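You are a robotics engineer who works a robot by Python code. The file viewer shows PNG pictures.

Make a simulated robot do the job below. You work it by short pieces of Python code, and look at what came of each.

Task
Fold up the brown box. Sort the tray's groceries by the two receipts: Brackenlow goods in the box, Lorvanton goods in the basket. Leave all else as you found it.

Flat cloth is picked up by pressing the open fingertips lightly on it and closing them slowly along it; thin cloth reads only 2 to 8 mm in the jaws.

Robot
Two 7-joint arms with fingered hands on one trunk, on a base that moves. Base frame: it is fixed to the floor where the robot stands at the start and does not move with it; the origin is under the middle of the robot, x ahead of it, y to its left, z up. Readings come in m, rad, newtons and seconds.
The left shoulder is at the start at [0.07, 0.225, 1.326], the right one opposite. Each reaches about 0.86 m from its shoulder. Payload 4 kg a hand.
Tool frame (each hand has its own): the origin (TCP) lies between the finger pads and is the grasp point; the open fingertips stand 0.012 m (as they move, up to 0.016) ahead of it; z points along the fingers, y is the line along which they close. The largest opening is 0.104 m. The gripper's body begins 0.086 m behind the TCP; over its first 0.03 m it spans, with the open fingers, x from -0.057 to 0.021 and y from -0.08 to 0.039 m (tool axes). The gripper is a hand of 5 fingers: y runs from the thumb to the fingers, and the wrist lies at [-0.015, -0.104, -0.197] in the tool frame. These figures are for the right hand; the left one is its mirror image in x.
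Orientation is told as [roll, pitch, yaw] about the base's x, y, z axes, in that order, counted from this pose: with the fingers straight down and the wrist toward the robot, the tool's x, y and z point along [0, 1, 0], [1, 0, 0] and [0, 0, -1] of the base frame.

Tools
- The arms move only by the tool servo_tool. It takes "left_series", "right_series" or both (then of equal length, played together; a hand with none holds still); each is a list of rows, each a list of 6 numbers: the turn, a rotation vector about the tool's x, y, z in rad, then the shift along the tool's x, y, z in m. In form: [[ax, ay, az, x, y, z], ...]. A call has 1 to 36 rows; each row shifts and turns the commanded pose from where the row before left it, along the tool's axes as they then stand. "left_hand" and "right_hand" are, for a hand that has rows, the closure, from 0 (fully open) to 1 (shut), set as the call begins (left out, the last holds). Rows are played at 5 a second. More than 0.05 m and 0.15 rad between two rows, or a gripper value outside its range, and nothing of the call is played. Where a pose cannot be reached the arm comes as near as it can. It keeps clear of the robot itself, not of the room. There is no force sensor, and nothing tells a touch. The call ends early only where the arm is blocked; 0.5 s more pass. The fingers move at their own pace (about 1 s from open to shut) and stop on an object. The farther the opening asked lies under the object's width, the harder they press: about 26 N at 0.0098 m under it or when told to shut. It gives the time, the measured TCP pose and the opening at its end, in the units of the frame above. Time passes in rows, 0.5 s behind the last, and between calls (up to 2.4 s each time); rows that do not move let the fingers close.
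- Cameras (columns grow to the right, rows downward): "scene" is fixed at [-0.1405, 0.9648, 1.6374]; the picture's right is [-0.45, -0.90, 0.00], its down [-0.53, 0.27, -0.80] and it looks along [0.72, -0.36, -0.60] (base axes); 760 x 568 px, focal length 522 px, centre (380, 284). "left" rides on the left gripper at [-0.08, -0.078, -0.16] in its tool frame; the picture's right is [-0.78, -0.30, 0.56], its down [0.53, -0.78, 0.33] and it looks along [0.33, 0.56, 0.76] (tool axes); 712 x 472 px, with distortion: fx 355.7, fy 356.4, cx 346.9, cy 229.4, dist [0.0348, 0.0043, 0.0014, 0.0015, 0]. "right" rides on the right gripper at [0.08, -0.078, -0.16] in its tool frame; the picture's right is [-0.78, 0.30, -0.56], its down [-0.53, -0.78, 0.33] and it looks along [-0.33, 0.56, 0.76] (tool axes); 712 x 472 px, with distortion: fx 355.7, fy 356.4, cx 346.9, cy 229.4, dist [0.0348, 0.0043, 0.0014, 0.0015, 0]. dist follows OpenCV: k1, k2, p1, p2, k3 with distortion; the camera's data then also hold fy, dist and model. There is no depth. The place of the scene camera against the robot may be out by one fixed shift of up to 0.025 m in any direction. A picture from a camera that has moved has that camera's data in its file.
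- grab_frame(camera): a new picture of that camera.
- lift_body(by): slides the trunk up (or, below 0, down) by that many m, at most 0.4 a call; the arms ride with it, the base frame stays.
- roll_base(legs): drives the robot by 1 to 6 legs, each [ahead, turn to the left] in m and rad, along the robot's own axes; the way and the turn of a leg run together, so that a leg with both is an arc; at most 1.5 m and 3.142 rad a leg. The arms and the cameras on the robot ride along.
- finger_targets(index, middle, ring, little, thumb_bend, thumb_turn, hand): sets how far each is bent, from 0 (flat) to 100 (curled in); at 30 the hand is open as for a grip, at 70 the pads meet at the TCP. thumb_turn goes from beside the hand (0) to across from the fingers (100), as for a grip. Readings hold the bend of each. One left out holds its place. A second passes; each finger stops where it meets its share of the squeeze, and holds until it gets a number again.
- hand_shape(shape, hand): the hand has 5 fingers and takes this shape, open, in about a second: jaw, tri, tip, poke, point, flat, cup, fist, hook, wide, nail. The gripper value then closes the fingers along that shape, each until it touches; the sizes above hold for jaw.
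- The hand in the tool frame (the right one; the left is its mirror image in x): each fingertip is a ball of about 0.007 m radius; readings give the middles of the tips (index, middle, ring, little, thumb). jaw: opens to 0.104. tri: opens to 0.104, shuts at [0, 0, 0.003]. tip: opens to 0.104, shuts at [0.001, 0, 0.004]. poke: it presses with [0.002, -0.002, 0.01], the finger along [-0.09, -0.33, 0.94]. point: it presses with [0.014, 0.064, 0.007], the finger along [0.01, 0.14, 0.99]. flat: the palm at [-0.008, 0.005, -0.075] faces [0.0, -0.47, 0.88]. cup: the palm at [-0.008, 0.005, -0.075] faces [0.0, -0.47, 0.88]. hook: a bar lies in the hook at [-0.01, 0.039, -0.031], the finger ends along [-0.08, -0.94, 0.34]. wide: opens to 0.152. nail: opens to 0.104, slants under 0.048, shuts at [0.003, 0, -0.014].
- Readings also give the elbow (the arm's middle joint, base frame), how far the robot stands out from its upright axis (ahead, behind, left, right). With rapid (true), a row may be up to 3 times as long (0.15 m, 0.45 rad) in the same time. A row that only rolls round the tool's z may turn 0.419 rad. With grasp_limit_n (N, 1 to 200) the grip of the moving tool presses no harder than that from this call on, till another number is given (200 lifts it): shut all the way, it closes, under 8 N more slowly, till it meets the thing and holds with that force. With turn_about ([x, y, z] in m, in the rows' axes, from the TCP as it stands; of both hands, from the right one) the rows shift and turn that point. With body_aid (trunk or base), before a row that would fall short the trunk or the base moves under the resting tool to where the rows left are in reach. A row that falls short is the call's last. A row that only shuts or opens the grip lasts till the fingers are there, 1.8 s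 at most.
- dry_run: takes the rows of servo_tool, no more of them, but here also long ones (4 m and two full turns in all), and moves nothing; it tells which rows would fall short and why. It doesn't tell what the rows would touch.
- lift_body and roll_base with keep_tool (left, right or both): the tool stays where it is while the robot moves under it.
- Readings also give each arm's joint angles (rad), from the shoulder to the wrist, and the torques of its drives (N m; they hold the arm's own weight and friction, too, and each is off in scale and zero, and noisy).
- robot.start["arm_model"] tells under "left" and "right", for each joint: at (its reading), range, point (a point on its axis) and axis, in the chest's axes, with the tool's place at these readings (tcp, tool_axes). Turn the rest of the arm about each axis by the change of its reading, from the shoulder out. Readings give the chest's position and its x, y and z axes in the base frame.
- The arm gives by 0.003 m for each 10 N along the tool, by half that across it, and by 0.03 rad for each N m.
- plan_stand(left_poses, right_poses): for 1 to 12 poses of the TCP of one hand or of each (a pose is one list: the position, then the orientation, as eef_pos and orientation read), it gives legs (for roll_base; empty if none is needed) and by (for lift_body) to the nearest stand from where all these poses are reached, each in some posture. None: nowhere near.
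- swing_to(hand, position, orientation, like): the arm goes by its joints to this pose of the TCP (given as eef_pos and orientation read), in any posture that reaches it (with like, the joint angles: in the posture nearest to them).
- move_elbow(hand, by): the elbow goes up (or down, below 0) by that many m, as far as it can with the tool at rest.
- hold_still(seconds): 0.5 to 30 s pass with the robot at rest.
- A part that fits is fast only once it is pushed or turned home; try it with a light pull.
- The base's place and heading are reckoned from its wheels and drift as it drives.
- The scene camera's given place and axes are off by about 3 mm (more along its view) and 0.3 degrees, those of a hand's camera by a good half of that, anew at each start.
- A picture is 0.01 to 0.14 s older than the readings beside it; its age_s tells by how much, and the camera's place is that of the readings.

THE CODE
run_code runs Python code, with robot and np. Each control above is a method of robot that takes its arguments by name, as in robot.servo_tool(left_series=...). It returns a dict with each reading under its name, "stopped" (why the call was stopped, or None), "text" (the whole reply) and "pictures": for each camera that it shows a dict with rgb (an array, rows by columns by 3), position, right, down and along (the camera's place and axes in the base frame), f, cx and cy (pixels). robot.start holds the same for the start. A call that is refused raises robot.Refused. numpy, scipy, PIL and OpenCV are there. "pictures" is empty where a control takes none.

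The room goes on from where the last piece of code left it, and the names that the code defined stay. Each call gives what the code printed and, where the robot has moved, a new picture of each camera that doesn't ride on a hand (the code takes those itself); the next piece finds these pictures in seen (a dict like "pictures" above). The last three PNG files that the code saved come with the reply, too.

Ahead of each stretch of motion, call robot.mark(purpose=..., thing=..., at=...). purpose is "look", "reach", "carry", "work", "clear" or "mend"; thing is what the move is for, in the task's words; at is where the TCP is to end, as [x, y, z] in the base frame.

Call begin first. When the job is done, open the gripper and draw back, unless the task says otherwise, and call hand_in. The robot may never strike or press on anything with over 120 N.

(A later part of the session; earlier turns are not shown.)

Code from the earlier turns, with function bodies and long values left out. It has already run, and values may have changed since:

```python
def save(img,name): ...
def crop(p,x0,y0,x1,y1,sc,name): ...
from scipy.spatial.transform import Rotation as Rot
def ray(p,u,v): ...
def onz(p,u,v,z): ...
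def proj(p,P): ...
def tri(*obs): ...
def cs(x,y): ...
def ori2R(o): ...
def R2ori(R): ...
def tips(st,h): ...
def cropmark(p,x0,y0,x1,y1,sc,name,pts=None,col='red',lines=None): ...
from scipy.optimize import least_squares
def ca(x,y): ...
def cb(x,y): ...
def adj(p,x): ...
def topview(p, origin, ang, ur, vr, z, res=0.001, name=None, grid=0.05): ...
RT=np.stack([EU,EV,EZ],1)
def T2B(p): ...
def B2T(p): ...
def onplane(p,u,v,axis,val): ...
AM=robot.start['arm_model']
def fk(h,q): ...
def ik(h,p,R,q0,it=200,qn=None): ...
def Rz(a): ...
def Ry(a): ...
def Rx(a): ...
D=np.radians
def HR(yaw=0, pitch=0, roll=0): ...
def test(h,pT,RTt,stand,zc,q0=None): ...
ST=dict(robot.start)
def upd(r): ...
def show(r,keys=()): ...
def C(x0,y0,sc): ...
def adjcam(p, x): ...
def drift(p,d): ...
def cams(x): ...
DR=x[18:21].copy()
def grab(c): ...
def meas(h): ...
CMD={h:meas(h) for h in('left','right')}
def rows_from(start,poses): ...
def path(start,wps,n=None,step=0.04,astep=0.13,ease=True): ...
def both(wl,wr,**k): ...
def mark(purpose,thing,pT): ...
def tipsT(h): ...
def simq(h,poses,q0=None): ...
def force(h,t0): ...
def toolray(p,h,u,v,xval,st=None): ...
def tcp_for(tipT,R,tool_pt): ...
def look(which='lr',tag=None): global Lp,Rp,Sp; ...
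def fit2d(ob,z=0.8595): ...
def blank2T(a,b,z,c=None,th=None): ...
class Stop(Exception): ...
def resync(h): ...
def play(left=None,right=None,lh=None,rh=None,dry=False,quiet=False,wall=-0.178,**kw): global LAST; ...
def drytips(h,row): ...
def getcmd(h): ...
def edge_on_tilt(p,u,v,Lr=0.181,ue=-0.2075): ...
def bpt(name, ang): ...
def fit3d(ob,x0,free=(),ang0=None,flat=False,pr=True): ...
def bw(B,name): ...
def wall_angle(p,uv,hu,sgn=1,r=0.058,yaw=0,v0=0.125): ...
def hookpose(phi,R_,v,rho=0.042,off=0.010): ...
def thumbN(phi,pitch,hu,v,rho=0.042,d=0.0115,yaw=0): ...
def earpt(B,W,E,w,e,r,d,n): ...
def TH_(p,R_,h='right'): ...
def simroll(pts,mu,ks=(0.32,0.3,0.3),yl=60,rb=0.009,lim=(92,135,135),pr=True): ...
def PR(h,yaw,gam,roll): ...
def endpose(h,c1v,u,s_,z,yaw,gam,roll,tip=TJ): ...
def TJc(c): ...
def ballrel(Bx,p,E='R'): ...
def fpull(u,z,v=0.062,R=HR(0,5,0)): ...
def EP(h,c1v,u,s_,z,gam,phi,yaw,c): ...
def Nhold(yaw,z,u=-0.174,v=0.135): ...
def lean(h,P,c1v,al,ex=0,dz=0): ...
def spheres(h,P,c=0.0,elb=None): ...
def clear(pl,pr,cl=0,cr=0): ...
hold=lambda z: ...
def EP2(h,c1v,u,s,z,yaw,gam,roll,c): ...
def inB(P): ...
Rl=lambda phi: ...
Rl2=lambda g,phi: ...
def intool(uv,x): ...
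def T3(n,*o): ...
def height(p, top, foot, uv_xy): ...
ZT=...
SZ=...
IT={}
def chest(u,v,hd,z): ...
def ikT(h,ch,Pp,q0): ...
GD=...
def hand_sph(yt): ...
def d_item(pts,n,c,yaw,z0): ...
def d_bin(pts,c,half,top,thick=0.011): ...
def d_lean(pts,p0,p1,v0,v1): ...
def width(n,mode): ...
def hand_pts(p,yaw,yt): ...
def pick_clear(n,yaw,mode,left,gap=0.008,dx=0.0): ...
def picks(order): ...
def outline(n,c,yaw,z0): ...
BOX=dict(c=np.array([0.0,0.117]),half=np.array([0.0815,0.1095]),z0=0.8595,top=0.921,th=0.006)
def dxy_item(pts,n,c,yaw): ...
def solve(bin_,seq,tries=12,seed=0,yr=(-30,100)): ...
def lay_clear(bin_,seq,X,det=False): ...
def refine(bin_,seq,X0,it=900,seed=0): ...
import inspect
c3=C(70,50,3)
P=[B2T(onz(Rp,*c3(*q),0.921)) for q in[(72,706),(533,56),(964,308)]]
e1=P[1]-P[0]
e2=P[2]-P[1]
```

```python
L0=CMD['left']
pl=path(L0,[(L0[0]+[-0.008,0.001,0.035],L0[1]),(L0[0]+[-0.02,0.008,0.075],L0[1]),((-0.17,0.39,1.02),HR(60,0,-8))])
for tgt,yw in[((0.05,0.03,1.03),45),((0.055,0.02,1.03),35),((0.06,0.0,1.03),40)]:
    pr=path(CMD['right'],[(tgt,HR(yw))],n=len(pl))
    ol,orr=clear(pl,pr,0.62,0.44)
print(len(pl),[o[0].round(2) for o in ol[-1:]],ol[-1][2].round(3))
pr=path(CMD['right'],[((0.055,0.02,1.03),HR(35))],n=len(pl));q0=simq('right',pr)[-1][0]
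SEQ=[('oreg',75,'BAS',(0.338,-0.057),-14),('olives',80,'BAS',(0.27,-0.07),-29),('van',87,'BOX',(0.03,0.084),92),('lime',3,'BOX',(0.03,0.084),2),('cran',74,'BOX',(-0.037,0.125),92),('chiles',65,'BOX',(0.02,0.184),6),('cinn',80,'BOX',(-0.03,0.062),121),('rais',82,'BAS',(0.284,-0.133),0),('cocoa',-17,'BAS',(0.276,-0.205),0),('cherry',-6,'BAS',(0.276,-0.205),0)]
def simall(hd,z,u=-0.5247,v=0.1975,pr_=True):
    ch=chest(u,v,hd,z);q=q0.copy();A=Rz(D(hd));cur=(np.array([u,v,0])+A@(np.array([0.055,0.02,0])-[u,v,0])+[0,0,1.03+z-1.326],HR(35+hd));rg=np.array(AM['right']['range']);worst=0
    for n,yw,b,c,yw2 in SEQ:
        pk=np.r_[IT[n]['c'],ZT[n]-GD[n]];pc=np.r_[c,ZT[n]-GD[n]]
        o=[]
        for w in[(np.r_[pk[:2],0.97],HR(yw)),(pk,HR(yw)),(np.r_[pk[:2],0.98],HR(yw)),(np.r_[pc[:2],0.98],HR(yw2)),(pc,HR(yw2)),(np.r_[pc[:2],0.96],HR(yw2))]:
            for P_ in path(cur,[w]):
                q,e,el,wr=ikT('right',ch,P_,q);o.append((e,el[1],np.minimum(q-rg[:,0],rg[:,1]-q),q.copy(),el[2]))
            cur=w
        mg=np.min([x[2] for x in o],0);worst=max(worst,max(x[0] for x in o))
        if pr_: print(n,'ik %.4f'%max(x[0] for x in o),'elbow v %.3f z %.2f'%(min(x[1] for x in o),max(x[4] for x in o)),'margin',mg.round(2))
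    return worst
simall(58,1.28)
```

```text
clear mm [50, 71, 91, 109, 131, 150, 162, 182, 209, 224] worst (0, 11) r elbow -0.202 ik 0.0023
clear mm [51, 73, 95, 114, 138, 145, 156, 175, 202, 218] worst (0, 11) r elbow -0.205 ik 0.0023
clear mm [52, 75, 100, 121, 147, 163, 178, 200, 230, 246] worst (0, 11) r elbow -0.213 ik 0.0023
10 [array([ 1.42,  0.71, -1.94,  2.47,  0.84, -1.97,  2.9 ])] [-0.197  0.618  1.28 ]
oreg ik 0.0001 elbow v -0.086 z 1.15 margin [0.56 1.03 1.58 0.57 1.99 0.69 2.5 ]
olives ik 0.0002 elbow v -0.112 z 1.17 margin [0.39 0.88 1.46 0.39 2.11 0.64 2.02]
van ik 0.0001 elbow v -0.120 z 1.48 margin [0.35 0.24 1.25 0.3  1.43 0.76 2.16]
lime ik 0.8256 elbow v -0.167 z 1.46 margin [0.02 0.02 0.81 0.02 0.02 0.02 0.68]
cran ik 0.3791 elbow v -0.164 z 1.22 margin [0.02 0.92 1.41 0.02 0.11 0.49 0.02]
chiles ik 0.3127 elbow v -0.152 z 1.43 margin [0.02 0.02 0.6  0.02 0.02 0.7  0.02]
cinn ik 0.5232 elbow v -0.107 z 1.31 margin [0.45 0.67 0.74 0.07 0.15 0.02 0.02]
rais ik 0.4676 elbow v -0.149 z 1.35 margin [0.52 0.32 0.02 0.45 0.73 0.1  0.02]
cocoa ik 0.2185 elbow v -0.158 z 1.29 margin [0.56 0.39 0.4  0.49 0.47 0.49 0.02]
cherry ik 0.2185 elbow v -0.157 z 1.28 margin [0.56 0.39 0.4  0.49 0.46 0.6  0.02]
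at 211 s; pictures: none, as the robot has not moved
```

```python
rgR=np.array(AM['right']['range'])
def swiv(h,q):
    pts=fk(h,q)[2];s,e,w=pts[1],pts[3],pts[5];n=(w-s)/np.linalg.norm(w-s);d=np.array([0,0,-1.]);d=d-n*(d@n);d/=np.linalg.norm(d);x=(e-s)-n*((e-s)@n)
    return np.degrees(np.arctan2(np.cross(d,x)@n,d@x))*(1 if h=='left' else -1)
def iks(h,ch,P_,sw,q0):
    c,A=ch;p=A.T@(P_[0]-c);R=A.T@P_[1];rg=np.array(AM[h]['range'])
    def f(q):
        pp,RR,_,_=fk(h,q);return np.r_[pp-p,0.3*Rot.from_matrix(R@RR.T).as_rotvec(),(swiv(h,q)-sw)*0.001]
    s_=least_squares(f,np.clip(q0,rg[:,0]+.021,rg[:,1]-.021),bounds=(rg[:,0]+.02,rg[:,1]-.02),max_nfev=60);pts=fk(h,s_.x)[2]
    return s_.x,np.linalg.norm(s_.fun),A@pts[3]+c,A@pts[5]+c
print('swivel now',swiv('right',np.array(ST['right_joint angles'])),swiv('left',np.array(ST['left_joint angles'])),'start',swiv('right',np.array(AM['right']['at'])))
sg=np.sign(swiv('right',np.array(ST['right_joint angles'])))
for hd in(58,):
  ch=chest(-0.5247,0.1975,hd,1.28);SHT=ch[0]+ch[1]@[0.07,-0.2253,0];print(hd,SHT)
  for n,yw,b,c,yw2 in SEQ:
    for nm,P_ in(('pick',(np.r_[IT[n]['c'],ZT[n]-GD[n]],HR(yw))),('put',(np.r_[c,ZT[n]-GD[n]],HR(yw2)))):
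        o=[]
        for sw in(0,20,40,60,80):
            q,e,el,wr=iks('right',ch,P_,sg*sw,np.array([0.5,0.7,-0.3,1.2,0.5,-1.2,0]));o.append('%d:%s'%(sw,'%.2f'%np.minimum(q-rgR[:,0],rgR[:,1]-q).min() if e<1e-3 else 'X'))
            if sw==40:q4=q;e4=el
        print(n,nm,'d %.3f'%np.linalg.norm(wr-SHT),o,q4.round(1),e4.round(2))
```

```text
swivel now 43.851900652134084 44.73521133969254 start 3.6085054446631486
58 [-0.2965  0.1375  1.28  ]
oreg pick d 0.457 ['0:0.50', '20:0.62', '40:0.77', '60:0.83', '80:0.83'] [ 0.4  0.6 -0.3  1.7  0.7 -1.2 -0. ] [-0.08  0.14  1.03]
oreg put d 0.586 ['0:0.88', '20:0.91', '40:0.92', '60:0.75', '80:0.52'] [-0.2  0.9  0.9  1.   0.5 -1.   0.3] [-0.08 -0.03  1.1 ]
olives pick d 0.507 ['0:0.40', '20:0.62', '40:0.82', '60:0.98', '80:1.07'] [ 0.6  0.4 -0.6  1.4  0.6 -1.1  0.1] [-0.09  0.24  1.04]
olives put d 0.532 ['0:0.76', '20:0.76', '40:0.80', '60:0.58', '80:0.32'] [-0.3  0.7  1.   1.3  0.3 -1.2  0.6] [-0.14 -0.04  1.05]
van pick d 0.429 ['0:0.44', '20:0.64', '40:0.71', '60:0.71', '80:0.71'] [ 0.2  0.6 -0.3  1.8  0.7 -1.2 -0.1] [-0.11  0.12  1.01]
van put d 0.430 ['0:X', '20:0.03', '40:X', '60:X', '80:0.07'] [ 2.3  2.5 -2.2  1.8  1.6 -1.4 -1.3] [-0.23 -0.13  1.09]
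lime pick d 0.528 ['0:0.19', '20:0.21', '40:0.17', '60:0.20', '80:0.30'] [ 0.7  0.1 -0.9  1.3 -0.  -1.8  1.7] [-0.15  0.32  1.05]
lime put d 0.309 ['0:0.19', '20:0.25', '40:0.25', '60:0.25', '80:0.08'] [-0.6  0.1  0.9  2.3  0.3 -1.3  0.3] [-0.36 -0.03  1.  ]
cran pick d 0.399 ['0:0.39', '20:0.59', '40:0.59', '60:0.59', '80:0.59'] [ 0.3  0.5 -0.6  1.9  0.4 -1.3  0.4] [-0.11  0.14  1.  ]
cran put d 0.365 ['0:X', '20:0.04', '40:0.32', '60:0.35', '80:0.11'] [-0.5  0.2  1.1  2.1  1.2 -1.7 -1.2] [-0.31 -0.04  1.  ]
chiles pick d 0.627 ['0:0.51', '20:0.51', '40:0.51', '60:0.51', '80:0.51'] [ 1.   0.4 -0.5  0.5  0.8 -0.9 -0.3] [-0.05  0.31  1.13]
chiles put d 0.286 ['0:0.17', '20:0.17', '40:0.17', '60:0.17', '80:0.17'] [-0.6  0.3  0.6  2.3  0.1 -1.4  0.7] [-0.3  -0.05  1.01]
cinn pick d 0.598 ['0:0.72', '20:0.81', '40:0.83', '60:0.83', '80:0.83'] [ 0.8  0.6 -0.4  0.9  1.  -1.1 -0.6] [-0.03  0.22  1.11]
cinn put d 0.407 ['0:X', '20:X', '40:X', '60:X', '80:0.05'] [ 2.3  2.5 -2.1  1.9  1.7 -1.7 -1.6] [-0.23 -0.14  1.11]
rais pick d 0.553 ['0:0.47', '20:0.66', '40:0.83', '60:0.98', '80:1.07'] [ 0.7  0.4 -0.5  1.2  0.8 -1.  -0.2] [-0.08  0.24  1.06]
rais put d 0.592 ['0:0.87', '20:0.88', '40:0.75', '60:0.55', '80:0.34'] [-0.4  0.8  1.2  0.9  0.8 -1.  -0.3] [-0.12 -0.06  1.08]
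cocoa pick d 0.549 ['0:0.43', '20:0.34', '40:0.31', '60:0.34', '80:0.43'] [ 0.7  0.4 -0.6  1.2 -0.  -1.7  1.5] [-0.08  0.25  1.06]
cocoa put d 0.623 ['0:0.57', '20:0.57', '40:0.57', '60:0.52', '80:0.35'] [-0.5  0.9  1.3  0.6  1.  -0.9 -0.6] [-0.1  -0.07  1.12]
cherry pick d 0.612 ['0:0.37', '20:0.49', '40:0.57', '60:0.59', '80:0.65'] [ 1.   0.2 -0.7  0.7  0.  -1.4  1.5] [-0.11  0.35  1.11]
cherry put d 0.623 ['0:0.57', '20:0.57', '40:0.57', '60:0.52', '80:0.35'] [-0.5  0.9  1.3  0.6  1.  -0.9 -0.6] [-0.1  -0.07  1.12]
at 211 s; pictures: none, as the robot has not moved
```

```python
GD['lime']=0.005
def order_check(seq):
    left=set(IT)
    for n,mode in seq:
        if np.isscalar(SZ[n]): yws=np.arange(-30,111,10)
        else: yws=[IT[n]['yaw']+90*mode]
        o=[]
        for yw in yws:
            b=max((pick_clear(n,yw,mode,left,0.007,dx)+(dx,) for dx in([0] if np.isscalar(SZ[n]) else[0,0.003,0.006,0.009])),key=lambda t:t[0]);o.append('%d:%.1f%s%s'%(yw,b[0]*1000,b[1][:4],'' if b[2]==0 else '+%d'%(b[2]*1000)))
        print(n,mode,o);left.discard(n)
order_check([('oreg',0),('olives',0),('lime',0),('cran',1),('van',0),('chiles',0),('cinn',0),('rais',1),('cocoa',0),('cherry',0)])
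print()
order_check([('oreg',0),('olives',0),('lime',0),('cran',1),('van',0),('rais',1),('cocoa',0),('cherry',0),('chiles',0),('cinn',0)])
```

```text
oreg 0 ['-30:12.1coco', '-20:11.7coco', '-10:10.9coco', '0:10.7coco', '10:11.1coco', '20:12.2coco', '30:13.0coco', '40:13.2coco', '50:14.2coco', '60:16.5coco', '70:20.4coco', '80:25.1coco', '90:30.5coco', '100:29.3van', '110:24.4van']
olives 0 ['-30:0.7lime', '-20:-3.7lime', '-10:-6.0lime', '0:-6.0lime', '10:-6.0lime', '20:-5.8lime', '30:-2.5lime', '40:2.3lime', '50:5.0rais', '60:5.4rais', '70:10.3rais', '80:16.8rim', '90:16.1rim', '100:15.4rim', '110:15.7rim']
lime 0 ['3:2.3rim+9']
cran 1 ['74:10.5van+9']
van 0 ['-3:31.9rim+9']
chiles 0 ['-30:-3.2cher', '-20:-6.0cher', '-10:-6.0cher', '0:-6.0cher', '10:-5.7cher', '20:-2.4cher', '30:2.3cher', '40:6.6boar', '50:7.7boar', '60:10.6boar', '70:15.1boar', '80:10.7cinn', '90:6.1cinn', '100:5.1cinn', '110:7.9cinn']
cinn 0 ['-30:13.4coco', '-20:10.5coco', '-10:10.0coco', '0:10.0coco', '10:10.2coco', '20:11.2coco', '30:13.5coco', '40:12.0boar', '50:11.5boar', '60:12.7boar', '70:15.2boar', '80:18.8boar', '90:23.8boar', '100:29.9boar', '110:26.5coco']
rais 1 ['82:-2.7cher+9']
cocoa 0 ['-17:33.8rim+9']
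cherry 0 ['-6:54.6rim']

oreg 0 ['-30:12.1coco', '-20:11.7coco', '-10:10.9coco', '0:10.7coco', '10:11.1coco', '20:12.2coco', '30:13.0coco', '40:13.2coco', '50:14.2coco', '60:16.5coco', '70:20.4coco', '80:25.1coco', '90:30.5coco', '100:29.3van', '110:24.4van']
olives 0 ['-30:0.7lime', '-20:-3.7lime', '-10:-6.0lime', '0:-6.0lime', '10:-6.0lime', '20:-5.8lime', '30:-2.5lime', '40:2.3lime', '50:5.0rais', '60:5.4rais', '70:10.3rais', '80:16.8rim', '90:16.1rim', '100:15.4rim', '110:15.7rim']
lime 0 ['3:2.3rim+9']
cran 1 ['74:10.5van+9']
van 0 ['-3:31.9rim+9']
rais 1 ['82:-2.7cher+9']
cocoa 0 ['-17:9.9cinn']
cherry 0 ['-6:-13.0chil+9']
chiles 0 ['-30:-2.4cinn', '-20:7.5cinn', '-10:12.5rim', '0:12.7boar', '10:10.6boar', '20:8.5boar', '30:7.4boar', '40:6.6boar', '50:7.7boar', '60:10.6boar', '70:15.1boar', '80:10.7cinn', '90:6.1cinn', '100:5.1cinn', '110:7.9cinn']
cinn 0 ['-30:23.4boar', '-20:21.6boar', '-10:20.9boar', '0:20.9boar', '10:18.7boar', '20:16.0boar', '30:14.0boar', '40:12.0boar', '50:11.5boar', '60:12.7boar', '70:15.2boar', '80:18.8boar', '90:23.8boar', '100:29.9boar', '110:32.9rim']
at 211 s; pictures: none, as the robot has not moved
```

```python
import time
BOX['c']=np.array([0.0108,0.1184])
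def search(bin_,seq,lo,hi,N=1500,keep=5,seed=0,it=500):
    rng=np.random.default_rng(seed)
    def f(X):
        X[:,2]=np.clip(X[:,2],lo,hi);return -np.log(np.exp(-lay_clear(bin_,seq,X)/0.0012).sum())*0.0012
    c=[]
    for i in range(N):
        X=np.c_[rng.uniform(-1,1,(len(seq),2))*(bin_['half']-0.035),rng.uniform(lo,hi,len(seq))];c.append((f(X),X))
    c.sort(key=lambda t:-t[0]);out=[]
    for b,X in c[:keep]:
        for i in range(it):
            sg=0.012*(1-i/it)**2+0.0007;Y=X.copy();k=rng.integers(len(X),size=rng.integers(1,3));Y[k]+=rng.normal(size=(len(k),3))*[sg,sg,sg*1500];v=f(Y)
            if v>b: X,b=Y,v
        out.append((b,X))
    out.sort(key=lambda t:-t[0])
    for b,X in out[:3]:
        print([(s[0],np.round(x[:2],3).tolist(),round(x[2]) if s[2] is None else s[2]) for s,x in zip(seq,X)]);print('    ',[(round(float(v)*1000,1),a,b_) for v,a,b_ in lay_clear(bin_,seq,X,True)[:6]])
    return out
t=time.time()
seqB=[('lime',0,0,None),('cran',1,0,None),('van',0,0,'lime'),('chiles',0,None,None),('cinn',0,None,None)]
oB=search(BOX,seqB,-15,60,N=3000,keep=8,it=900);print(time.time()-t)
```

```text
[('lime', [-0.017, -0.054], 0), ('cran', [0.009, 0.077], 0), ('van', [0.005, -0.075], 0), ('chiles', [0.048, 0.007], 0), ('cinn', [-0.043, 0.03], 60)]
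     [(-1.4, 'chiles', 'item-wall'), (-1.1, 'chiles', 'hand-wall'), (3.8, 'lime', 'hand-wall'), (5.1, 'chiles', 'lime'), (5.1, 'chiles', 'van'), (5.4, 'van', 'hand-wall')]
[('lime', [0.006, -0.048], 0), ('cran', [0.05, 0.029], 0), ('van', [-0.032, -0.02], 0), ('chiles', [-0.035, 0.04], 60), ('cinn', [0.02, 0.081], -11)]
     [(-1.5, 'cran', 'hand-wall'), (-1.0, 'cran', 'item-wall'), (7.5, 'cinn', 'cran'), (7.6, 'cinn', 'item-wall'), (9.8, 'lime', 'hand-wall'), (11.0, 'cinn', 'hand-chiles')]
[('lime', [0.01, -0.052], 0), ('cran', [0.05, 0.07], 0), ('van', [-0.066, -0.071], 0), ('chiles', [-0.039, 0.045], 60), ('cinn', [0.018, 0.019], 26)]
     [(-1.5, 'cran', 'hand-wall'), (-1.0, 'cran', 'item-wall'), (5.8, 'lime', 'hand-wall'), (6.9, 'cinn', 'cran'), (7.1, 'cinn', 'hand-chiles'), (7.1, 'cinn', 'hand-van')]
52.932514905929565
at 211 s; pictures: none, as the robot has not moved
```

```python
for hd,z in((58,1.28),(54,1.26)):
  ch=chest(-0.5247,0.1975,hd,z);print(hd,z)
  for c in[(0.03,0.084),(-0.035,0.125),(-0.03,0.062)]:
    for sw in(10,30,45,60):
        q=np.array([-0.5,0.2,0.9,2.2,0.3,-1.3,0.3]);o=[]
        for yw in(-30,0,30,60,75,90,105,120):
            q,e,el,wr=iks('right',ch,(np.r_[c,0.885],HR(yw)),sg*sw,q);m=np.minimum(q-rgR[:,0],rgR[:,1]-q);o.append('%d:%s'%(yw,'%.2f(j%d)'%(m.min(),m.argmin()+1) if e<1e-3 else 'X'))
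            if yw==90:q9=q.copy();e9=el
        print(c,sw,' '.join(o),q9.round(1),e9.round(2))
```

```text
58 1.28
(0.03, 0.084) 10 -30:0.23(j4) 0:0.24(j4) 30:0.33(j2) 60:0.17(j6) 75:0.04(j6) 90:X 105:X 120:X [-0.2  0.3  1.3  1.8  1.  -2.  -1.4] [-0.24  0.03  0.97]
(0.03, 0.084) 30 -30:0.23(j4) 0:0.24(j4) 30:0.35(j4) 60:0.41(j6) 75:0.29(j6) 90:0.16(j6) 105:0.04(j6) 120:X [-0.4  0.3  1.2  1.8  1.2 -1.8 -1.3] [-0.25 -0.02  0.99]
(0.03, 0.084) 45 -30:0.23(j4) 0:0.24(j4) 30:0.35(j4) 60:0.51(j4) 75:0.49(j6) 90:0.36(j6) 105:0.23(j6) 120:0.10(j6) [-0.6  0.4  1.1  1.8  1.3 -1.6 -1.3] [-0.26 -0.07  1.02]
(0.03, 0.084) 60 -30:0.23(j4) 0:0.24(j4) 30:0.31(j1) 60:0.34(j1) 75:0.36(j1) 90:0.39(j1) 105:0.43(j1) 120:0.30(j6) [-0.8  0.5  1.   1.8  1.5 -1.4 -1.2] [-0.25 -0.11  1.07]
(-0.035, 0.125) 10 -30:0.07(j4) 0:0.04(j2) 30:0.10(j2) 60:0.19(j6) 75:0.05(j6) 90:X 105:X 120:X [-0.2  0.1  1.2  2.1  1.  -2.  -1.4] [-0.3   0.05  0.96]
(-0.035, 0.125) 30 -30:0.07(j4) 0:0.06(j4) 30:0.14(j4) 60:0.28(j4) 75:0.31(j6) 90:0.18(j6) 105:0.06(j6) 120:X [-0.4  0.1  1.1  2.1  1.1 -1.8 -1.3] [-0.31  0.    0.98]
(-0.035, 0.125) 45 -30:0.07(j4) 0:0.06(j4) 30:0.14(j4) 60:0.28(j4) 75:0.36(j4) 90:0.40(j6) 105:0.27(j6) 120:0.15(j6) [-0.6  0.2  1.   2.1  1.3 -1.6 -1.2] [-0.31 -0.06  1.01]
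(-0.035, 0.125) 60 -30:0.07(j4) 0:0.06(j4) 30:0.14(j4) 60:0.28(j4) 75:0.32(j1) 90:0.34(j1) 105:0.38(j1) 120:0.37(j6) [-0.8  0.3  0.9  2.1  1.4 -1.4 -1.1] [-0.3  -0.11  1.06]
(-0.03, 0.062) 10 -30:0.07(j2) 0:0.05(j2) 30:0.18(j2) 60:0.08(j6) 75:X 90:X 105:X 120:X [-0.3  0.1  1.4  2.   1.1 -2.  -1.4] [-0.3   0.02  0.97]
(-0.03, 0.062) 30 -30:0.09(j4) 0:0.12(j4) 30:0.22(j2) 60:0.33(j6) 75:0.21(j6) 90:0.08(j6) 105:X 120:X [-0.4  0.1  1.3  2.   1.2 -1.9 -1.4] [-0.31 -0.01  0.98]
(-0.03, 0.062) 45 -30:0.09(j4) 0:0.12(j4) 30:0.23(j4) 60:0.39(j4) 75:0.42(j6) 90:0.29(j6) 105:0.17(j6) 120:0.05(j6) [-0.6  0.2  1.2  2.   1.3 -1.7 -1.3] [-0.32 -0.06  1.02]
(-0.03, 0.062) 60 -30:0.09(j4) 0:0.12(j4) 30:0.23(j4) 60:0.30(j1) 75:0.31(j1) 90:0.33(j1) 105:0.35(j1) 120:0.26(j6) [-0.8  0.3  1.1  2.   1.5 -1.5 -1.3] [-0.32 -0.11  1.06]
54 1.26
(0.03, 0.084) 10 -30:0.20(j4) 0:0.19(j4) 30:0.30(j4) 60:0.15(j6) 75:0.03(j6) 90:X 105:X 120:X [-0.2  0.3  1.2  1.9  1.1 -2.  -1.3] [-0.24  0.01  0.96]
(0.03, 0.084) 30 -30:0.20(j4) 0:0.19(j4) 30:0.30(j4) 60:0.40(j6) 75:0.28(j6) 90:0.15(j6) 105:0.03(j6) 120:X [-0.3  0.4  1.1  1.9  1.2 -1.9 -1.3] [-0.25 -0.03  0.97]
(0.03, 0.084) 45 -30:0.20(j4) 0:0.19(j4) 30:0.30(j4) 60:0.47(j4) 75:0.49(j6) 90:0.36(j6) 105:0.23(j6) 120:0.10(j6) [-0.5  0.5  1.   1.9  1.4 -1.6 -1.2] [-0.25 -0.09  1.01]
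(0.03, 0.084) 60 -30:0.20(j4) 0:0.19(j4) 30:0.30(j4) 60:0.35(j1) 75:0.38(j1) 90:0.42(j1) 105:0.44(j6) 120:0.30(j6) [-0.7  0.6  1.   1.9  1.5 -1.4 -1.2] [-0.24 -0.13  1.05]
(-0.035, 0.125) 10 -30:0.04(j4) 0:X 30:0.09(j4) 60:0.17(j6) 75:0.03(j6) 90:X 105:X 120:X [-0.2  0.1  1.1  2.1  1.  -2.  -1.2] [-0.3   0.03  0.94]
(-0.035, 0.125) 30 -30:0.04(j4) 0:X 30:0.09(j4) 60:0.23(j4) 75:0.30(j6) 90:0.18(j6) 105:0.05(j6) 120:X [-0.4  0.2  1.1  2.1  1.2 -1.8 -1.2] [-0.3  -0.02  0.96]
(-0.035, 0.125) 45 -30:0.04(j4) 0:X 30:0.09(j4) 60:0.23(j4) 75:0.31(j4) 90:0.39(j4) 105:0.27(j6) 120:0.15(j6) [-0.6  0.3  1.   2.1  1.3 -1.6 -1.1] [-0.3  -0.08  1.  ]
(-0.035, 0.125) 60 -30:0.04(j4) 0:X 30:0.09(j4) 60:0.23(j4) 75:0.31(j4) 90:0.37(j1) 105:0.41(j1) 120:0.38(j6) [-0.8  0.5  0.9  2.1  1.4 -1.4 -1. ] [-0.29 -0.13  1.05]
(-0.03, 0.062) 10 -30:0.04(j4) 0:0.06(j4) 30:0.17(j4) 60:0.06(j6) 75:X 90:X 105:X 120:X [-0.3  0.2  1.3  2.   1.1 -2.  -1.3] [-0.3  -0.01  0.96]
(-0.03, 0.062) 30 -30:0.04(j4) 0:0.06(j4) 30:0.17(j4) 60:0.32(j6) 75:0.20(j6) 90:0.08(j6) 105:X 120:X [-0.4  0.2  1.2  2.   1.2 -1.9 -1.3] [-0.3  -0.03  0.97]
(-0.03, 0.062) 45 -30:0.04(j4) 0:0.06(j4) 30:0.17(j4) 60:0.33(j4) 75:0.42(j4) 90:0.29(j6) 105:0.17(j6) 120:0.05(j6) [-0.6  0.3  1.1  2.   1.4 -1.7 -1.2] [-0.31 -0.08  1.  ]
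(-0.03, 0.062) 60 -30:0.04(j4) 0:0.06(j4) 30:0.17(j4) 60:0.29(j1) 75:0.31(j1) 90:0.33(j1) 105:0.36(j1) 120:0.26(j6) [-0.8  0.4  1.   2.   1.5 -1.5 -1.2] [-0.31 -0.13  1.05]
at 211 s; pictures: none, as the robot has not moved
```

```python
order_check([('oreg',0),('olives',0),('van',1),('cran',0),('lime',1)]);print()
order_check([('oreg',0),('olives',0),('van',1),('lime',0),('cran',1)]);print()
BOXs=dict(BOX,th=0.2)
DXS={'lime':0.006,'van':0.006,'cran':0.006,'cocoa':0.006,'cherry':0.006,'rais':0.013}
src=inspect.getsource(lay_clear).replace("p=np.r_[c,z0+TH[n]-GD[n]];","p=np.r_[c,z0+TH[n]-GD[n]]+HR(yaw)[:,0]*DXS.get(n,0);")
exec(src)
t=time.time()
seqB=[('van',1,90,None),('lime',0,0,'van'),('cran',1,90,None),('chiles',0,None,None),('cinn',0,None,None)]
oB=search(BOXs,seqB,25,100,N=4000,keep=8,it=900);print(time.time()-t)
```

```text
oreg 0 ['-30:12.1coco', '-20:11.7coco', '-10:10.9coco', '0:10.7coco', '10:11.1coco', '20:12.2coco', '30:13.0coco', '40:13.2coco', '50:14.2coco', '60:16.5coco', '70:20.4coco', '80:25.1coco', '90:30.5coco', '100:29.3van', '110:24.4van']
olives 0 ['-30:0.7lime', '-20:-3.7lime', '-10:-6.0lime', '0:-6.0lime', '10:-6.0lime', '20:-5.8lime', '30:-2.5lime', '40:2.3lime', '50:5.0rais', '60:5.4rais', '70:10.3rais', '80:16.8rim', '90:16.1rim', '100:15.4rim', '110:15.7rim']
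van 1 ['86:3.5rim+9']
cran 0 ['-15:0.8rim+9']
lime 1 ['93:5.4rim+9']

oreg 0 ['-30:12.1coco', '-20:11.7coco', '-10:10.9coco', '0:10.7coco', '10:11.1coco', '20:12.2coco', '30:13.0coco', '40:13.2coco', '50:14.2coco', '60:16.5coco', '70:20.4coco', '80:25.1coco', '90:30.5coco', '100:29.3van', '110:24.4van']
olives 0 ['-30:0.7lime', '-20:-3.7lime', '-10:-6.0lime', '0:-6.0lime', '10:-6.0lime', '20:-5.8lime', '30:-2.5lime', '40:2.3lime', '50:5.0rais', '60:5.4rais', '70:10.3rais', '80:16.8rim', '90:16.1rim', '100:15.4rim', '110:15.7rim']
van 1 ['86:3.5rim+9']
lime 0 ['3:2.3rim+9']
cran 1 ['74:22.7rim']

[('van', [0.014, -0.037], 90), ('lime', [0.016, -0.046], 0), ('cran', [-0.055, 0.041], 90), ('chiles', [0.006, 0.047], 25), ('cinn', [-0.052, -0.022], 99)]
     [(2.0, 'chiles', 'hand-cran'), (2.7, 'chiles', 'hand-wall'), (2.8, 'chiles', 'cran'), (3.1, 'cran', 'item-wall'), (5.1, 'cran', 'hand-wall'), (6.9, 'van', 'hand-wall')]
[('van', [0.023, 0.033], 90), ('lime', [-0.034, -0.045], 0), ('cran', [-0.056, -0.011], 90), ('chiles', [0.004, -0.059], 25), ('cinn', [-0.048, 0.052], 94)]
     [(1.9, 'lime', 'hand-wall'), (2.0, 'cran', 'item-wall'), (2.0, 'cran', 'hand-lime'), (3.9, 'cran', 'hand-van'), (4.0, 'cran', 'hand-wall'), (5.0, 'chiles', 'hand-wall')]
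[('van', [-0.024, 0.037], 90), ('lime', [-0.008, 0.0], 0), ('cran', [0.033, 0.044], 90), ('chiles', [0.003, -0.068], 25), ('cinn', [-0.055, -0.054], 86)]
     [(1.4, 'lime', 'hand-wall'), (1.7, 'cran', 'hand-wall'), (2.5, 'cran', 'lime'), (2.5, 'cran', 'van'), (4.3, 'cinn', 'hand-lime'), (4.5, 'cinn', 'hand-wall')]
59.33325672149658
at 211 s; pictures: none, as the robot has not moved
```

```python
t=time.time()
seqC=[('lime',0,90,None),('cran',1,90,None),('van',0,90,'lime'),('chiles',0,None,None),('cinn',0,None,None)]
oC=search(BOXs,seqC,10,110,N=2500,keep=6,it=800);print(time.time()-t)
seqD=[('van',1,90,None),('cran',0,90,None),('lime',1,90,'van'),('chiles',0,None,None),('cinn',0,None,None)]
oD=search(BOXs,seqD,10,110,N=2500,keep=6,it=800);print(time.time()-t)
```

```text
[('lime', [0.027, -0.041], 90), ('cran', [-0.049, -0.037], 90), ('van', [-0.035, 0.07], 90), ('chiles', [-0.031, 0.046], 52), ('cinn', [0.035, 0.044], 110)]
     [(8.4, 'lime', 'hand-wall'), (8.9, 'cran', 'hand-lime'), (9.2, 'chiles', 'hand-wall'), (9.2, 'chiles', 'hand-cran'), (9.5, 'cran', 'item-wall'), (9.7, 'cinn', 'hand-van')]
[('lime', [0.028, -0.046], 90), ('cran', [0.03, 0.044], 90), ('van', [0.003, -0.084], 90), ('chiles', [-0.038, 0.041], 84), ('cinn', [-0.047, -0.045], 103)]
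     [(2.7, 'cran', 'hand-lime'), (2.9, 'cran', 'hand-wall'), (3.0, 'lime', 'hand-wall'), (5.2, 'van', 'hand-wall'), (6.7, 'chiles', 'hand-wall'), (7.2, 'cinn', 'hand-van')]
[('lime', [0.029, -0.046], 90), ('cran', [0.031, 0.045], 90), ('van', [0.036, 0.058], 90), ('chiles', [-0.036, 0.046], 57), ('cinn', [-0.048, -0.041], 100)]
     [(2.6, 'cran', 'hand-lime'), (2.8, 'cran', 'hand-wall'), (3.1, 'lime', 'hand-wall'), (5.0, 'chiles', 'hand-cran'), (5.3, 'van', 'hand-wall'), (7.7, 'chiles', 'hand-wall')]
40.87745952606201
[('van', [-0.04, -0.034], 90), ('cran', [0.025, 0.044], 90), ('lime', [0.0, -0.018], 90), ('chiles', [0.037, -0.044], 110), ('cinn', [-0.038, 0.056], 53)]
     [(7.9, 'chiles', 'hand-cran'), (8.2, 'chiles', 'hand-wall'), (8.3, 'cran', 'hand-wall'), (9.0, 'cinn', 'hand-wall'), (10.0, 'cinn', 'hand-lime'), (10.1, 'chiles', 'item-wall')]
[('van', [-0.043, 0.024], 90), ('cran', [0.028, 0.044], 90), ('lime', [-0.039, -0.081], 90), ('chiles', [-0.014, -0.064], 29), ('cinn', [0.032, -0.014], 110)]
     [(6.9, 'cran', 'hand-wall'), (7.7, 'cran', 'van'), (7.7, 'lime', 'cran'), (7.9, 'lime', 'item-wall'), (7.9, 'van', 'item-wall'), (11.0, 'chiles', 'item-wall')]
[('van', [-0.043, 0.033], 90), ('cran', [0.028, -0.044], 90), ('lime', [0.042, -0.049], 90), ('chiles', [0.031, 0.038], 98), ('cinn', [-0.035, -0.06], 48)]
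     [(6.6, 'chiles', 'hand-cran'), (6.6, 'chiles', 'hand-wall'), (7.1, 'cran', 'hand-wall'), (7.8, 'lime', 'item-wall'), (7.8, 'van', 'item-wall'), (7.8, 'chiles', 'lime')]
79.60436940193176
at 211 s; pictures: none, as the robot has not moved
```

```python
XB=oC[0][1].copy();print(XB)
pl=path(L0,[(L0[0]+[-0.008,0.001,0.035],L0[1]),(L0[0]+[-0.018,0.010,0.075],L0[1]),((-0.11,0.42,1.01),HR(25,0,0))])
for tgt,yw,rl in[((0.06,0.06,1.03),45,0),((0.07,0.06,1.03),40,0),((0.07,0.04,1.03),50,0),((0.075,0.04,1.02),35,0)]:
    pr=path(CMD['right'],[(tgt,HR(yw,0,rl))],n=len(pl))
    ol,orr=clear(pl,pr,0.62,0.44);print('  wrist',orr[-1][3].round(3),np.hypot(*(orr[-1][3][:2]-[-0.5247,0.1975])))
print(len(pl),ol[-1][0].round(2),ol[-1][2].round(3))
r=play(left=pl,right=pr,dry=True)
```

```text
[[  0.0269  -0.0408  47.2699]
 [ -0.0485  -0.0366  51.8083]
 [ -0.0347   0.0704  55.0506]
 [ -0.0311   0.0461  51.7472]
 [  0.0347   0.0437 110.    ]]
clear mm [50, 74, 90, 102, 117, 135, 142, 151, 164, 181, 203, 215] worst (0, 11) r elbow -0.183 ik 0.0022
  wrist [-0.003 -0.024  1.227] 0.5667687543336934
clear mm [51, 75, 91, 104, 120, 133, 137, 145, 158, 176, 198, 210] worst (0, 11) r elbow -0.18 ik 0.0022
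  wrist [-0.    -0.019  1.227] 0.5671717390084748
clear mm [51, 76, 95, 108, 125, 145, 160, 172, 188, 209, 234, 246] worst (0, 11) r elbow -0.187 ik 0.0022
  wrist [ 0.014 -0.05   1.227] 0.5930748497116372
clear mm [52, 78, 97, 111, 129, 138, 143, 153, 167, 185, 209, 221] worst (0, 11) r elbow -0.187 ik 0.0022
  wrist [-0.002 -0.032  1.217] 0.5710294151072999
12 [ 1.47  0.98 -1.95  2.38  0.57 -1.54  2.  ] [-0.26   0.682  1.298]
every row is in reach
left fingertips at the last pose, as now bent (base frame): [[0.564, 0.744, 1.006], [0.55, 0.753, 1.006], [0.536, 0.761, 1.01], [0.524, 0.771, 1.023], [0.53, 0.7, 1.008]]
right fingertips at the last pose, as now bent (base frame): [[0.914, 0.541, 1.016], [0.929, 0.534, 1.016], [0.945, 0.529, 1.019], [0.959, 0.526, 1.032], [0.892, 0.471, 1.017]]
at 211 s; pictures: scene
```

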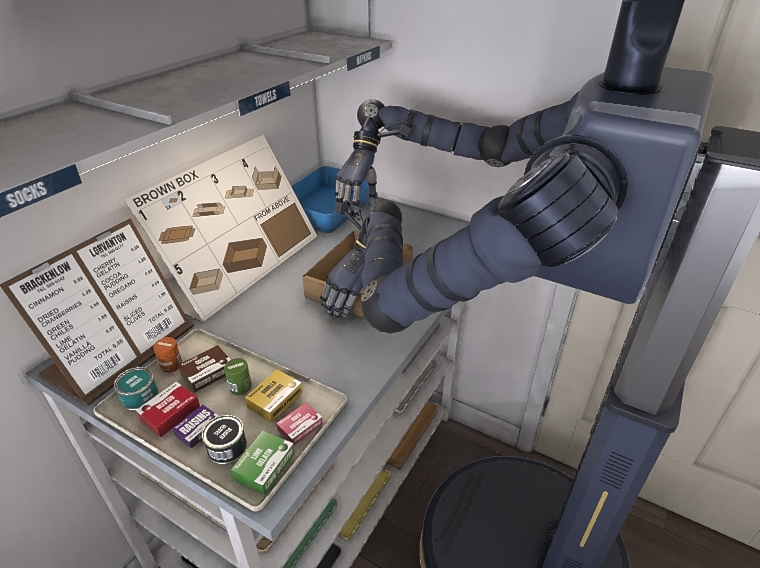

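```python
pl=path(L0,[(L0[0]+[-0.008,0.001,0.035],L0[1]),(L0[0]+[-0.018,0.010,0.075],L0[1]),((-0.09,0.40,0.985),HR(25,0,0))])
pr=path(CMD['right'],[((0.07,0.06,1.03),HR(40))],n=len(pl))
ol,orr=clear(pl,pr,0.62,0.44);print(ol[-1][0].round(2),ol[-1][2].round(3),[p[0].round(3) for p in pl])
mark('clear','brown box',pl[-1][0])
r=play(left=pl,right=pr,wall=-0.184)
look()
```

```text
clear mm [51, 75, 90, 100, 113, 129, 134, 139, 148, 161, 178, 187] worst (0, 11) r elbow -0.18 ik 0.0022
[ 1.43  0.87 -1.97  2.27  0.55 -1.52  2.04] [-0.234  0.659  1.286] [array([-0.003,  0.232,  0.899]), array([-0.012,  0.236,  0.939]), array([-0.021,  0.246,  0.958]), array([-0.029,  0.258,  0.965]), array([-0.038,  0.271,  0.97 ]), array([-0.046,  0.286,  0.975]), array([-0.054,  0.302,  0.979]), array([-0.063,  0.321,  0.981]), array([-0.071,  0.341,  0.983]), array([-0.079,  0.364,  0.984]), array([-0.087,  0.388,  0.985]), array([-0.09 ,  0.4  ,  0.985])]
t 214.8 stopped None
left T [-0.09    0.399   0.9848] rpyT [ 0.1  0.  25.1] open 0.0388 jaw elbow [-0.237  0.66   1.282]
   q [1.41, 0.876, -1.943, 2.276, 0.557, -1.536, 2.026] tau [12.26, 1.21, 7.54, 2.35, -0.66, -0.51, 0.1]
right T [0.0703 0.0602 1.0307] rpyT [ 0.  -0.2 39.9] open 0.0572 jaw elbow [-0.245 -0.175  1.112]
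   q [0.74, 0.485, -0.607, 1.637, 0.864, -1.337, -0.072] tau [15.87, 2.14, 5.51, 5.23, 0.03, 0.71, 0.01]
base [-0.5247  0.1975] 0.05 chest z 1.3247
  err left [-0.  -1.  -0.2] [0.1 0.  0.1]
  err right [0.3 0.2 0.7] [ 0.1 -0.1 -0.1]
at 215 s; pictures: scene, l.png, r.png
```

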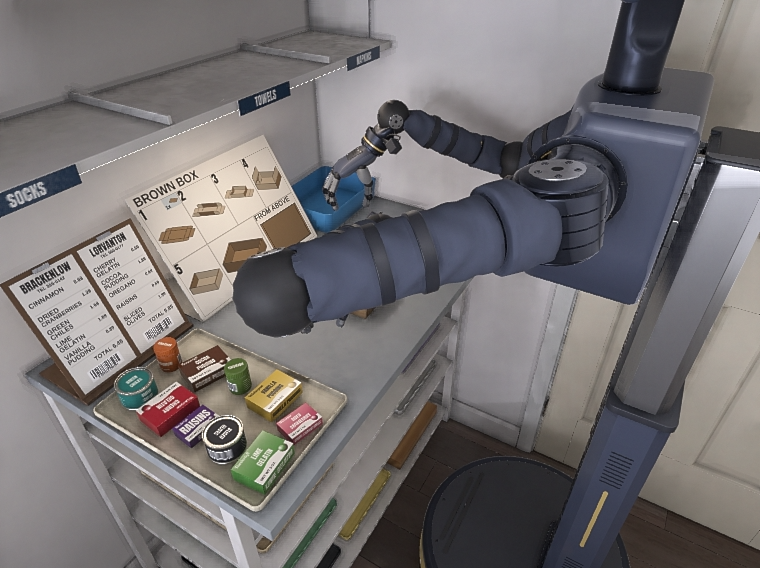

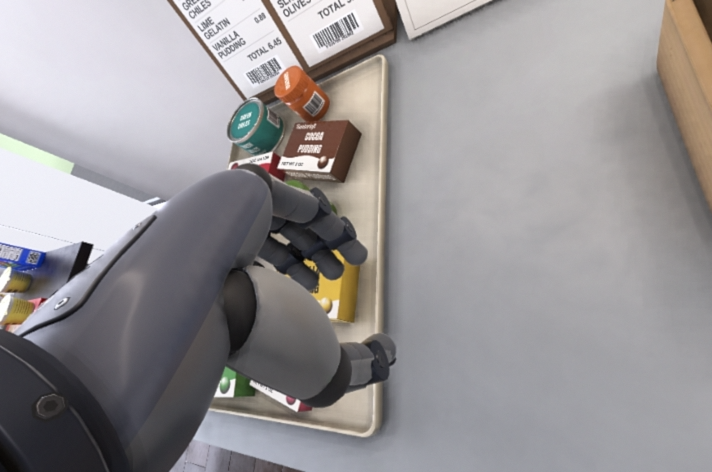

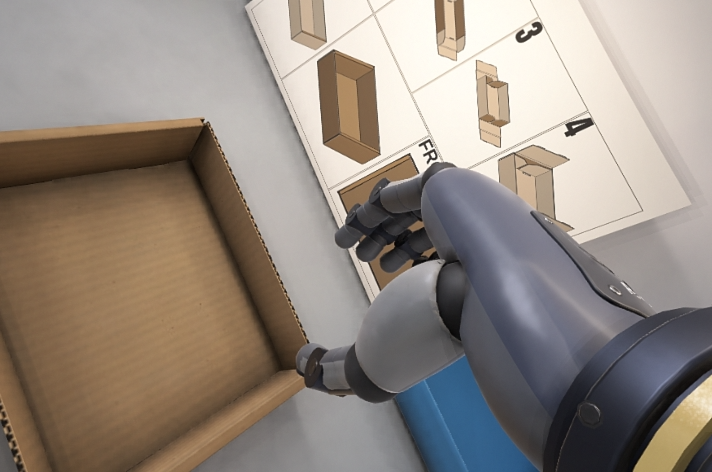

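```python
Lp0,Rp0,Sp0=Lp,Rp,Sp
def movecam(p,Pfrom,Pto):
    M=RT@Pto[1]@Pfrom[1].T@RT.T;q=dict(p)
    q['position']=T2B(Pto[0])+M@(np.array(p['position'])-T2B(Pfrom[0]))
    for k in('right','down','along'): q[k]=M@np.array(p[k])
    return q
old=movecam(Lp,meas('left'),(np.array([-0.1514,0.2323,0.8795]),L0[1]))
for uv in[(125,210),(118,104),(168,50),(60,170),(0,135)]: print(uv,B2T(onz(old,*uv,0.0)).round(2))
print(B2T(Sp['position']))
crop(Rp,0,90,340,472,3,'a.png')
```

```text
(125, 210) [-1.16  1.61  0.  ]
(118, 104) [-1.15  2.52  0.  ]
(168, 50) [-0.73  2.74  0.  ]
(60, 170) [-1.58  2.24  0.  ]
(0, 135) [-2.15  3.06  0.  ]
[-0.55    0.9852  1.6227]
at 215 s; pictures: a.png
```

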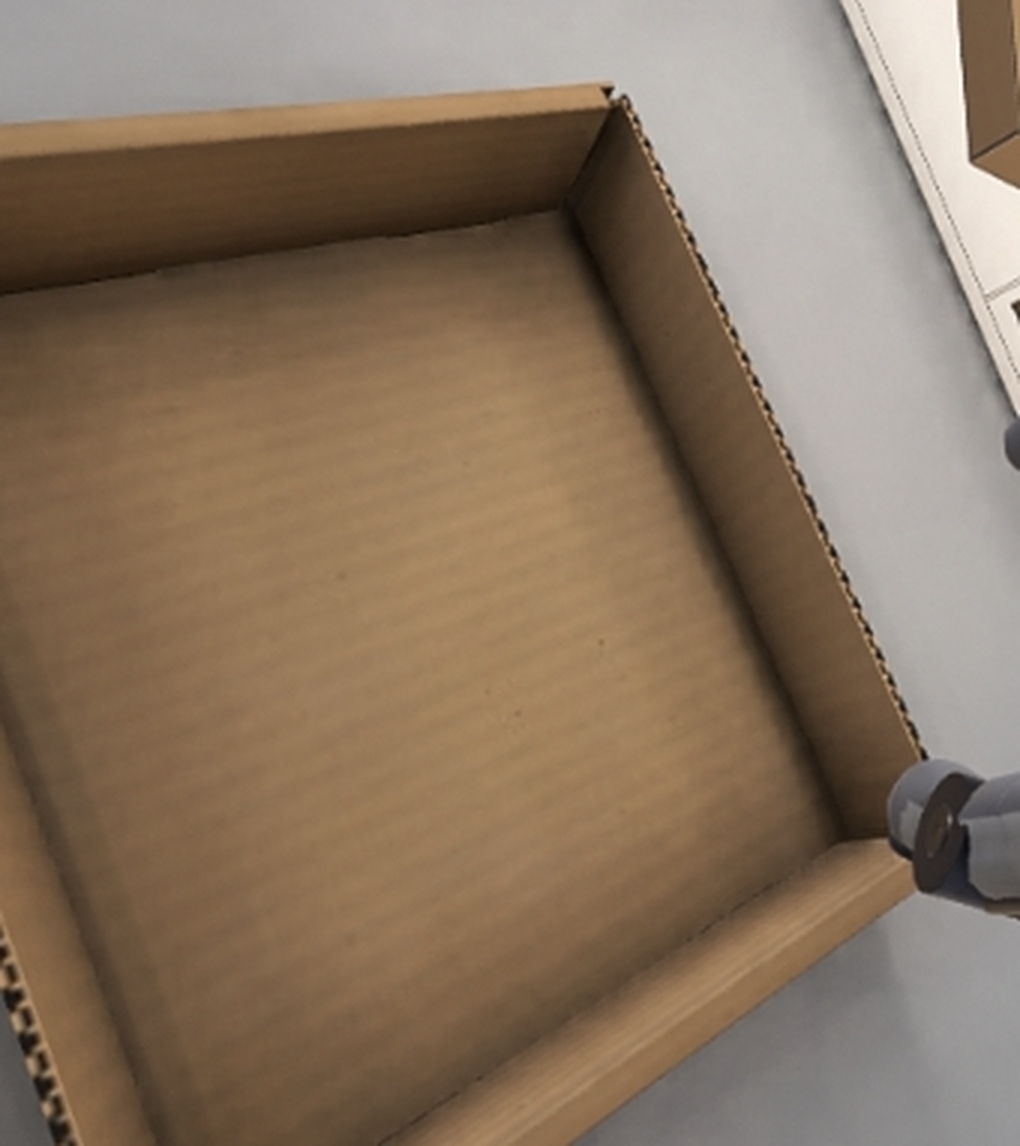

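```python
mark('reach','oregano',(-0.093,0.63,0.985))
r=upd(robot.roll_base(legs=[[0,float(D(58))]]));show(r)
if not r['stopped']:
    r=upd(robot.lift_body(by=-0.045));show(r)
for h in('left','right'): CMD[h]=getcmd(h)
look()
```

```text
t 217.9 stopped None
left T [-0.4569  0.6735  0.9844] rpyT [ 0.1  0.  81.7] open 0.0388 jaw elbow [-0.755  0.694  1.281]
   q [1.407, 0.876, -1.941, 2.276, 0.553, -1.538, 2.026] tau [12.23, 1.09, 7.25, 2.49, -0.66, -0.64, 0.07]
right T [-0.0861  0.6182  1.0305] rpyT [-0.1 -0.2 96.5] open 0.0572 jaw elbow [-0.063  0.225  1.118]
   q [0.74, 0.487, -0.606, 1.639, 0.866, -1.337, -0.073] tau [15.11, 2.83, 5.53, 5.25, 0.07, 0.86, -0.02]
base [-0.5261  0.1982] 56.71 chest z 1.3247
t 219.1 stopped None
left T [-0.4565  0.6733  0.9397] rpyT [ 0.1 -0.1 81.7] open 0.0388 jaw elbow [-0.753  0.695  1.234]
   q [1.405, 0.876, -1.939, 2.274, 0.553, -1.536, 2.026] tau [11.7, 0.54, 7.16, 2.0, -0.74, -0.37, 0.13]
right T [-0.086   0.6184  0.9861] rpyT [-0.1 -0.2 96.4] open 0.0572 jaw elbow [-0.064  0.225  1.071]
   q [0.738, 0.487, -0.606, 1.639, 0.864, -1.337, -0.073] tau [15.0, 2.19, 5.27, 4.83, -0.05, 0.9, -0.05]
base [-0.5261  0.1983] 56.71 chest z 1.2792
at 219 s; pictures: scene, l.png, r.png
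```

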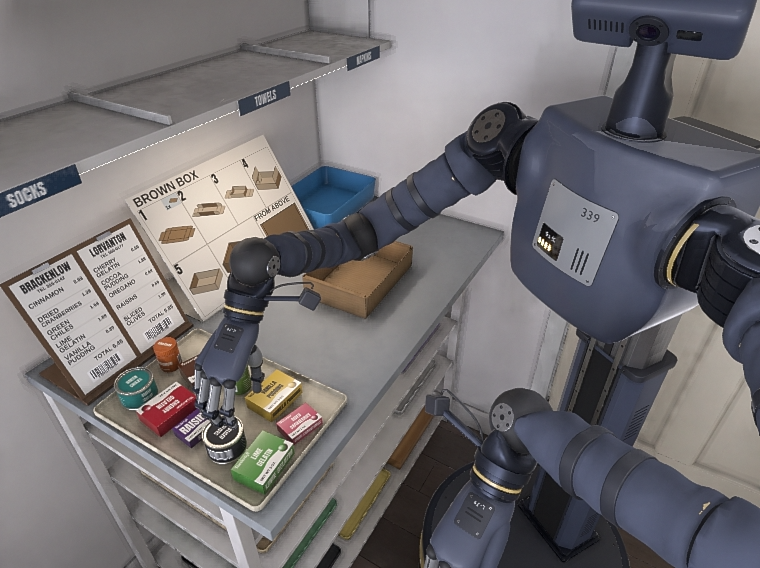

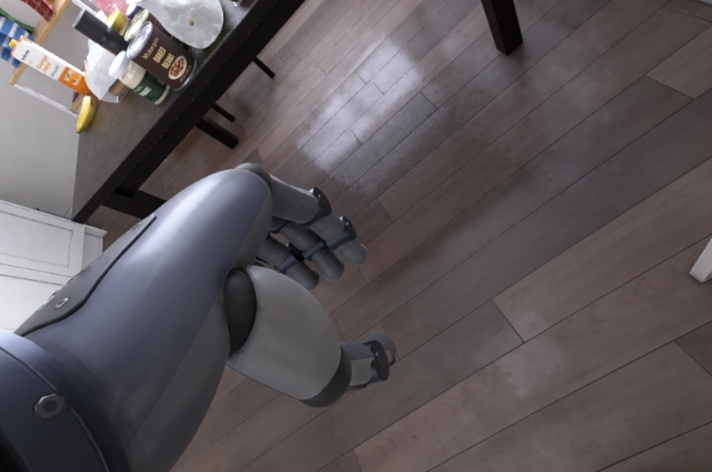

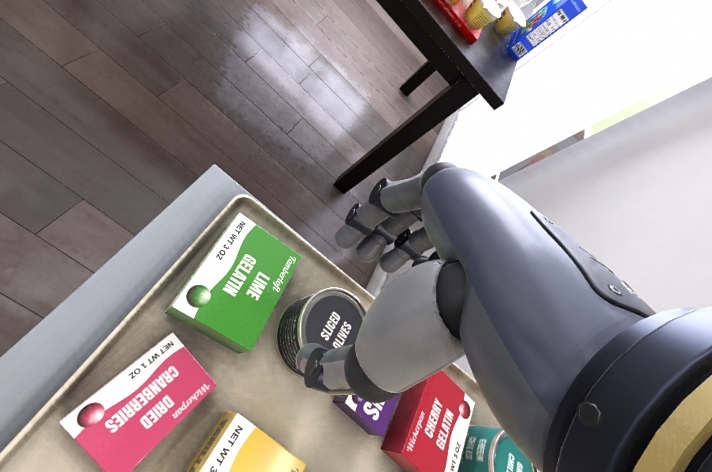

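```python
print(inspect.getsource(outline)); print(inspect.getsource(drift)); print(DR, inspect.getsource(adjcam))
def topline(n,c=None,yaw=None,z=None):
    c=IT[n]['c'] if c is None else c;yaw=IT[n]['yaw'] if yaw is None else yaw;z=ZT[n] if z is None else z;s=SZ[n]
    if np.isscalar(s): a=np.linspace(0,2*np.pi,33);P=np.c_[np.cos(a),np.sin(a)]*s/2
    else: P=np.array([[1,1],[-1,1],[-1,-1],[1,-1],[1,1]])*np.array(s)/2@Rz(D(yaw))[:2,:2].T
    return np.c_[P+c,np.full(len(P),z)]
def ov(p,names,box,sc,name,extra=()):
    cropmark(p,*box,sc,name,lines=[T2B(topline(n)) for n in names]+[T2B(e) for e in extra])
ov(Rp,['lime','cran','van','olives','rais','cherry','chiles'],(40,150,560,472),2.6,'a.png')
ov(Sp,list(IT),(90,310,360,510),4.5,'b.png')
```

```text
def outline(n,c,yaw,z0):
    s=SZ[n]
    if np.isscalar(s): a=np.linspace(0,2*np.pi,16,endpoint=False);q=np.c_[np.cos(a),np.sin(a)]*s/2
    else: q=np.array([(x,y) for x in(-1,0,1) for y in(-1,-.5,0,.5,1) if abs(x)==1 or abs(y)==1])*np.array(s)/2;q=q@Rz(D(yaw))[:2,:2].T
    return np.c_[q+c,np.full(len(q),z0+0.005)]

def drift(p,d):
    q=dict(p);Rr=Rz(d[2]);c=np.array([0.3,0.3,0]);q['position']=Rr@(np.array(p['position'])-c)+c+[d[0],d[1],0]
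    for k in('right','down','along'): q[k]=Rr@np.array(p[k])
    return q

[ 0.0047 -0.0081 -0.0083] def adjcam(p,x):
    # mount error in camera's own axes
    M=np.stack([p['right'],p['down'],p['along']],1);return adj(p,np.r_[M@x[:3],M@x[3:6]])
at 219 s; pictures: a.png, b.png
```

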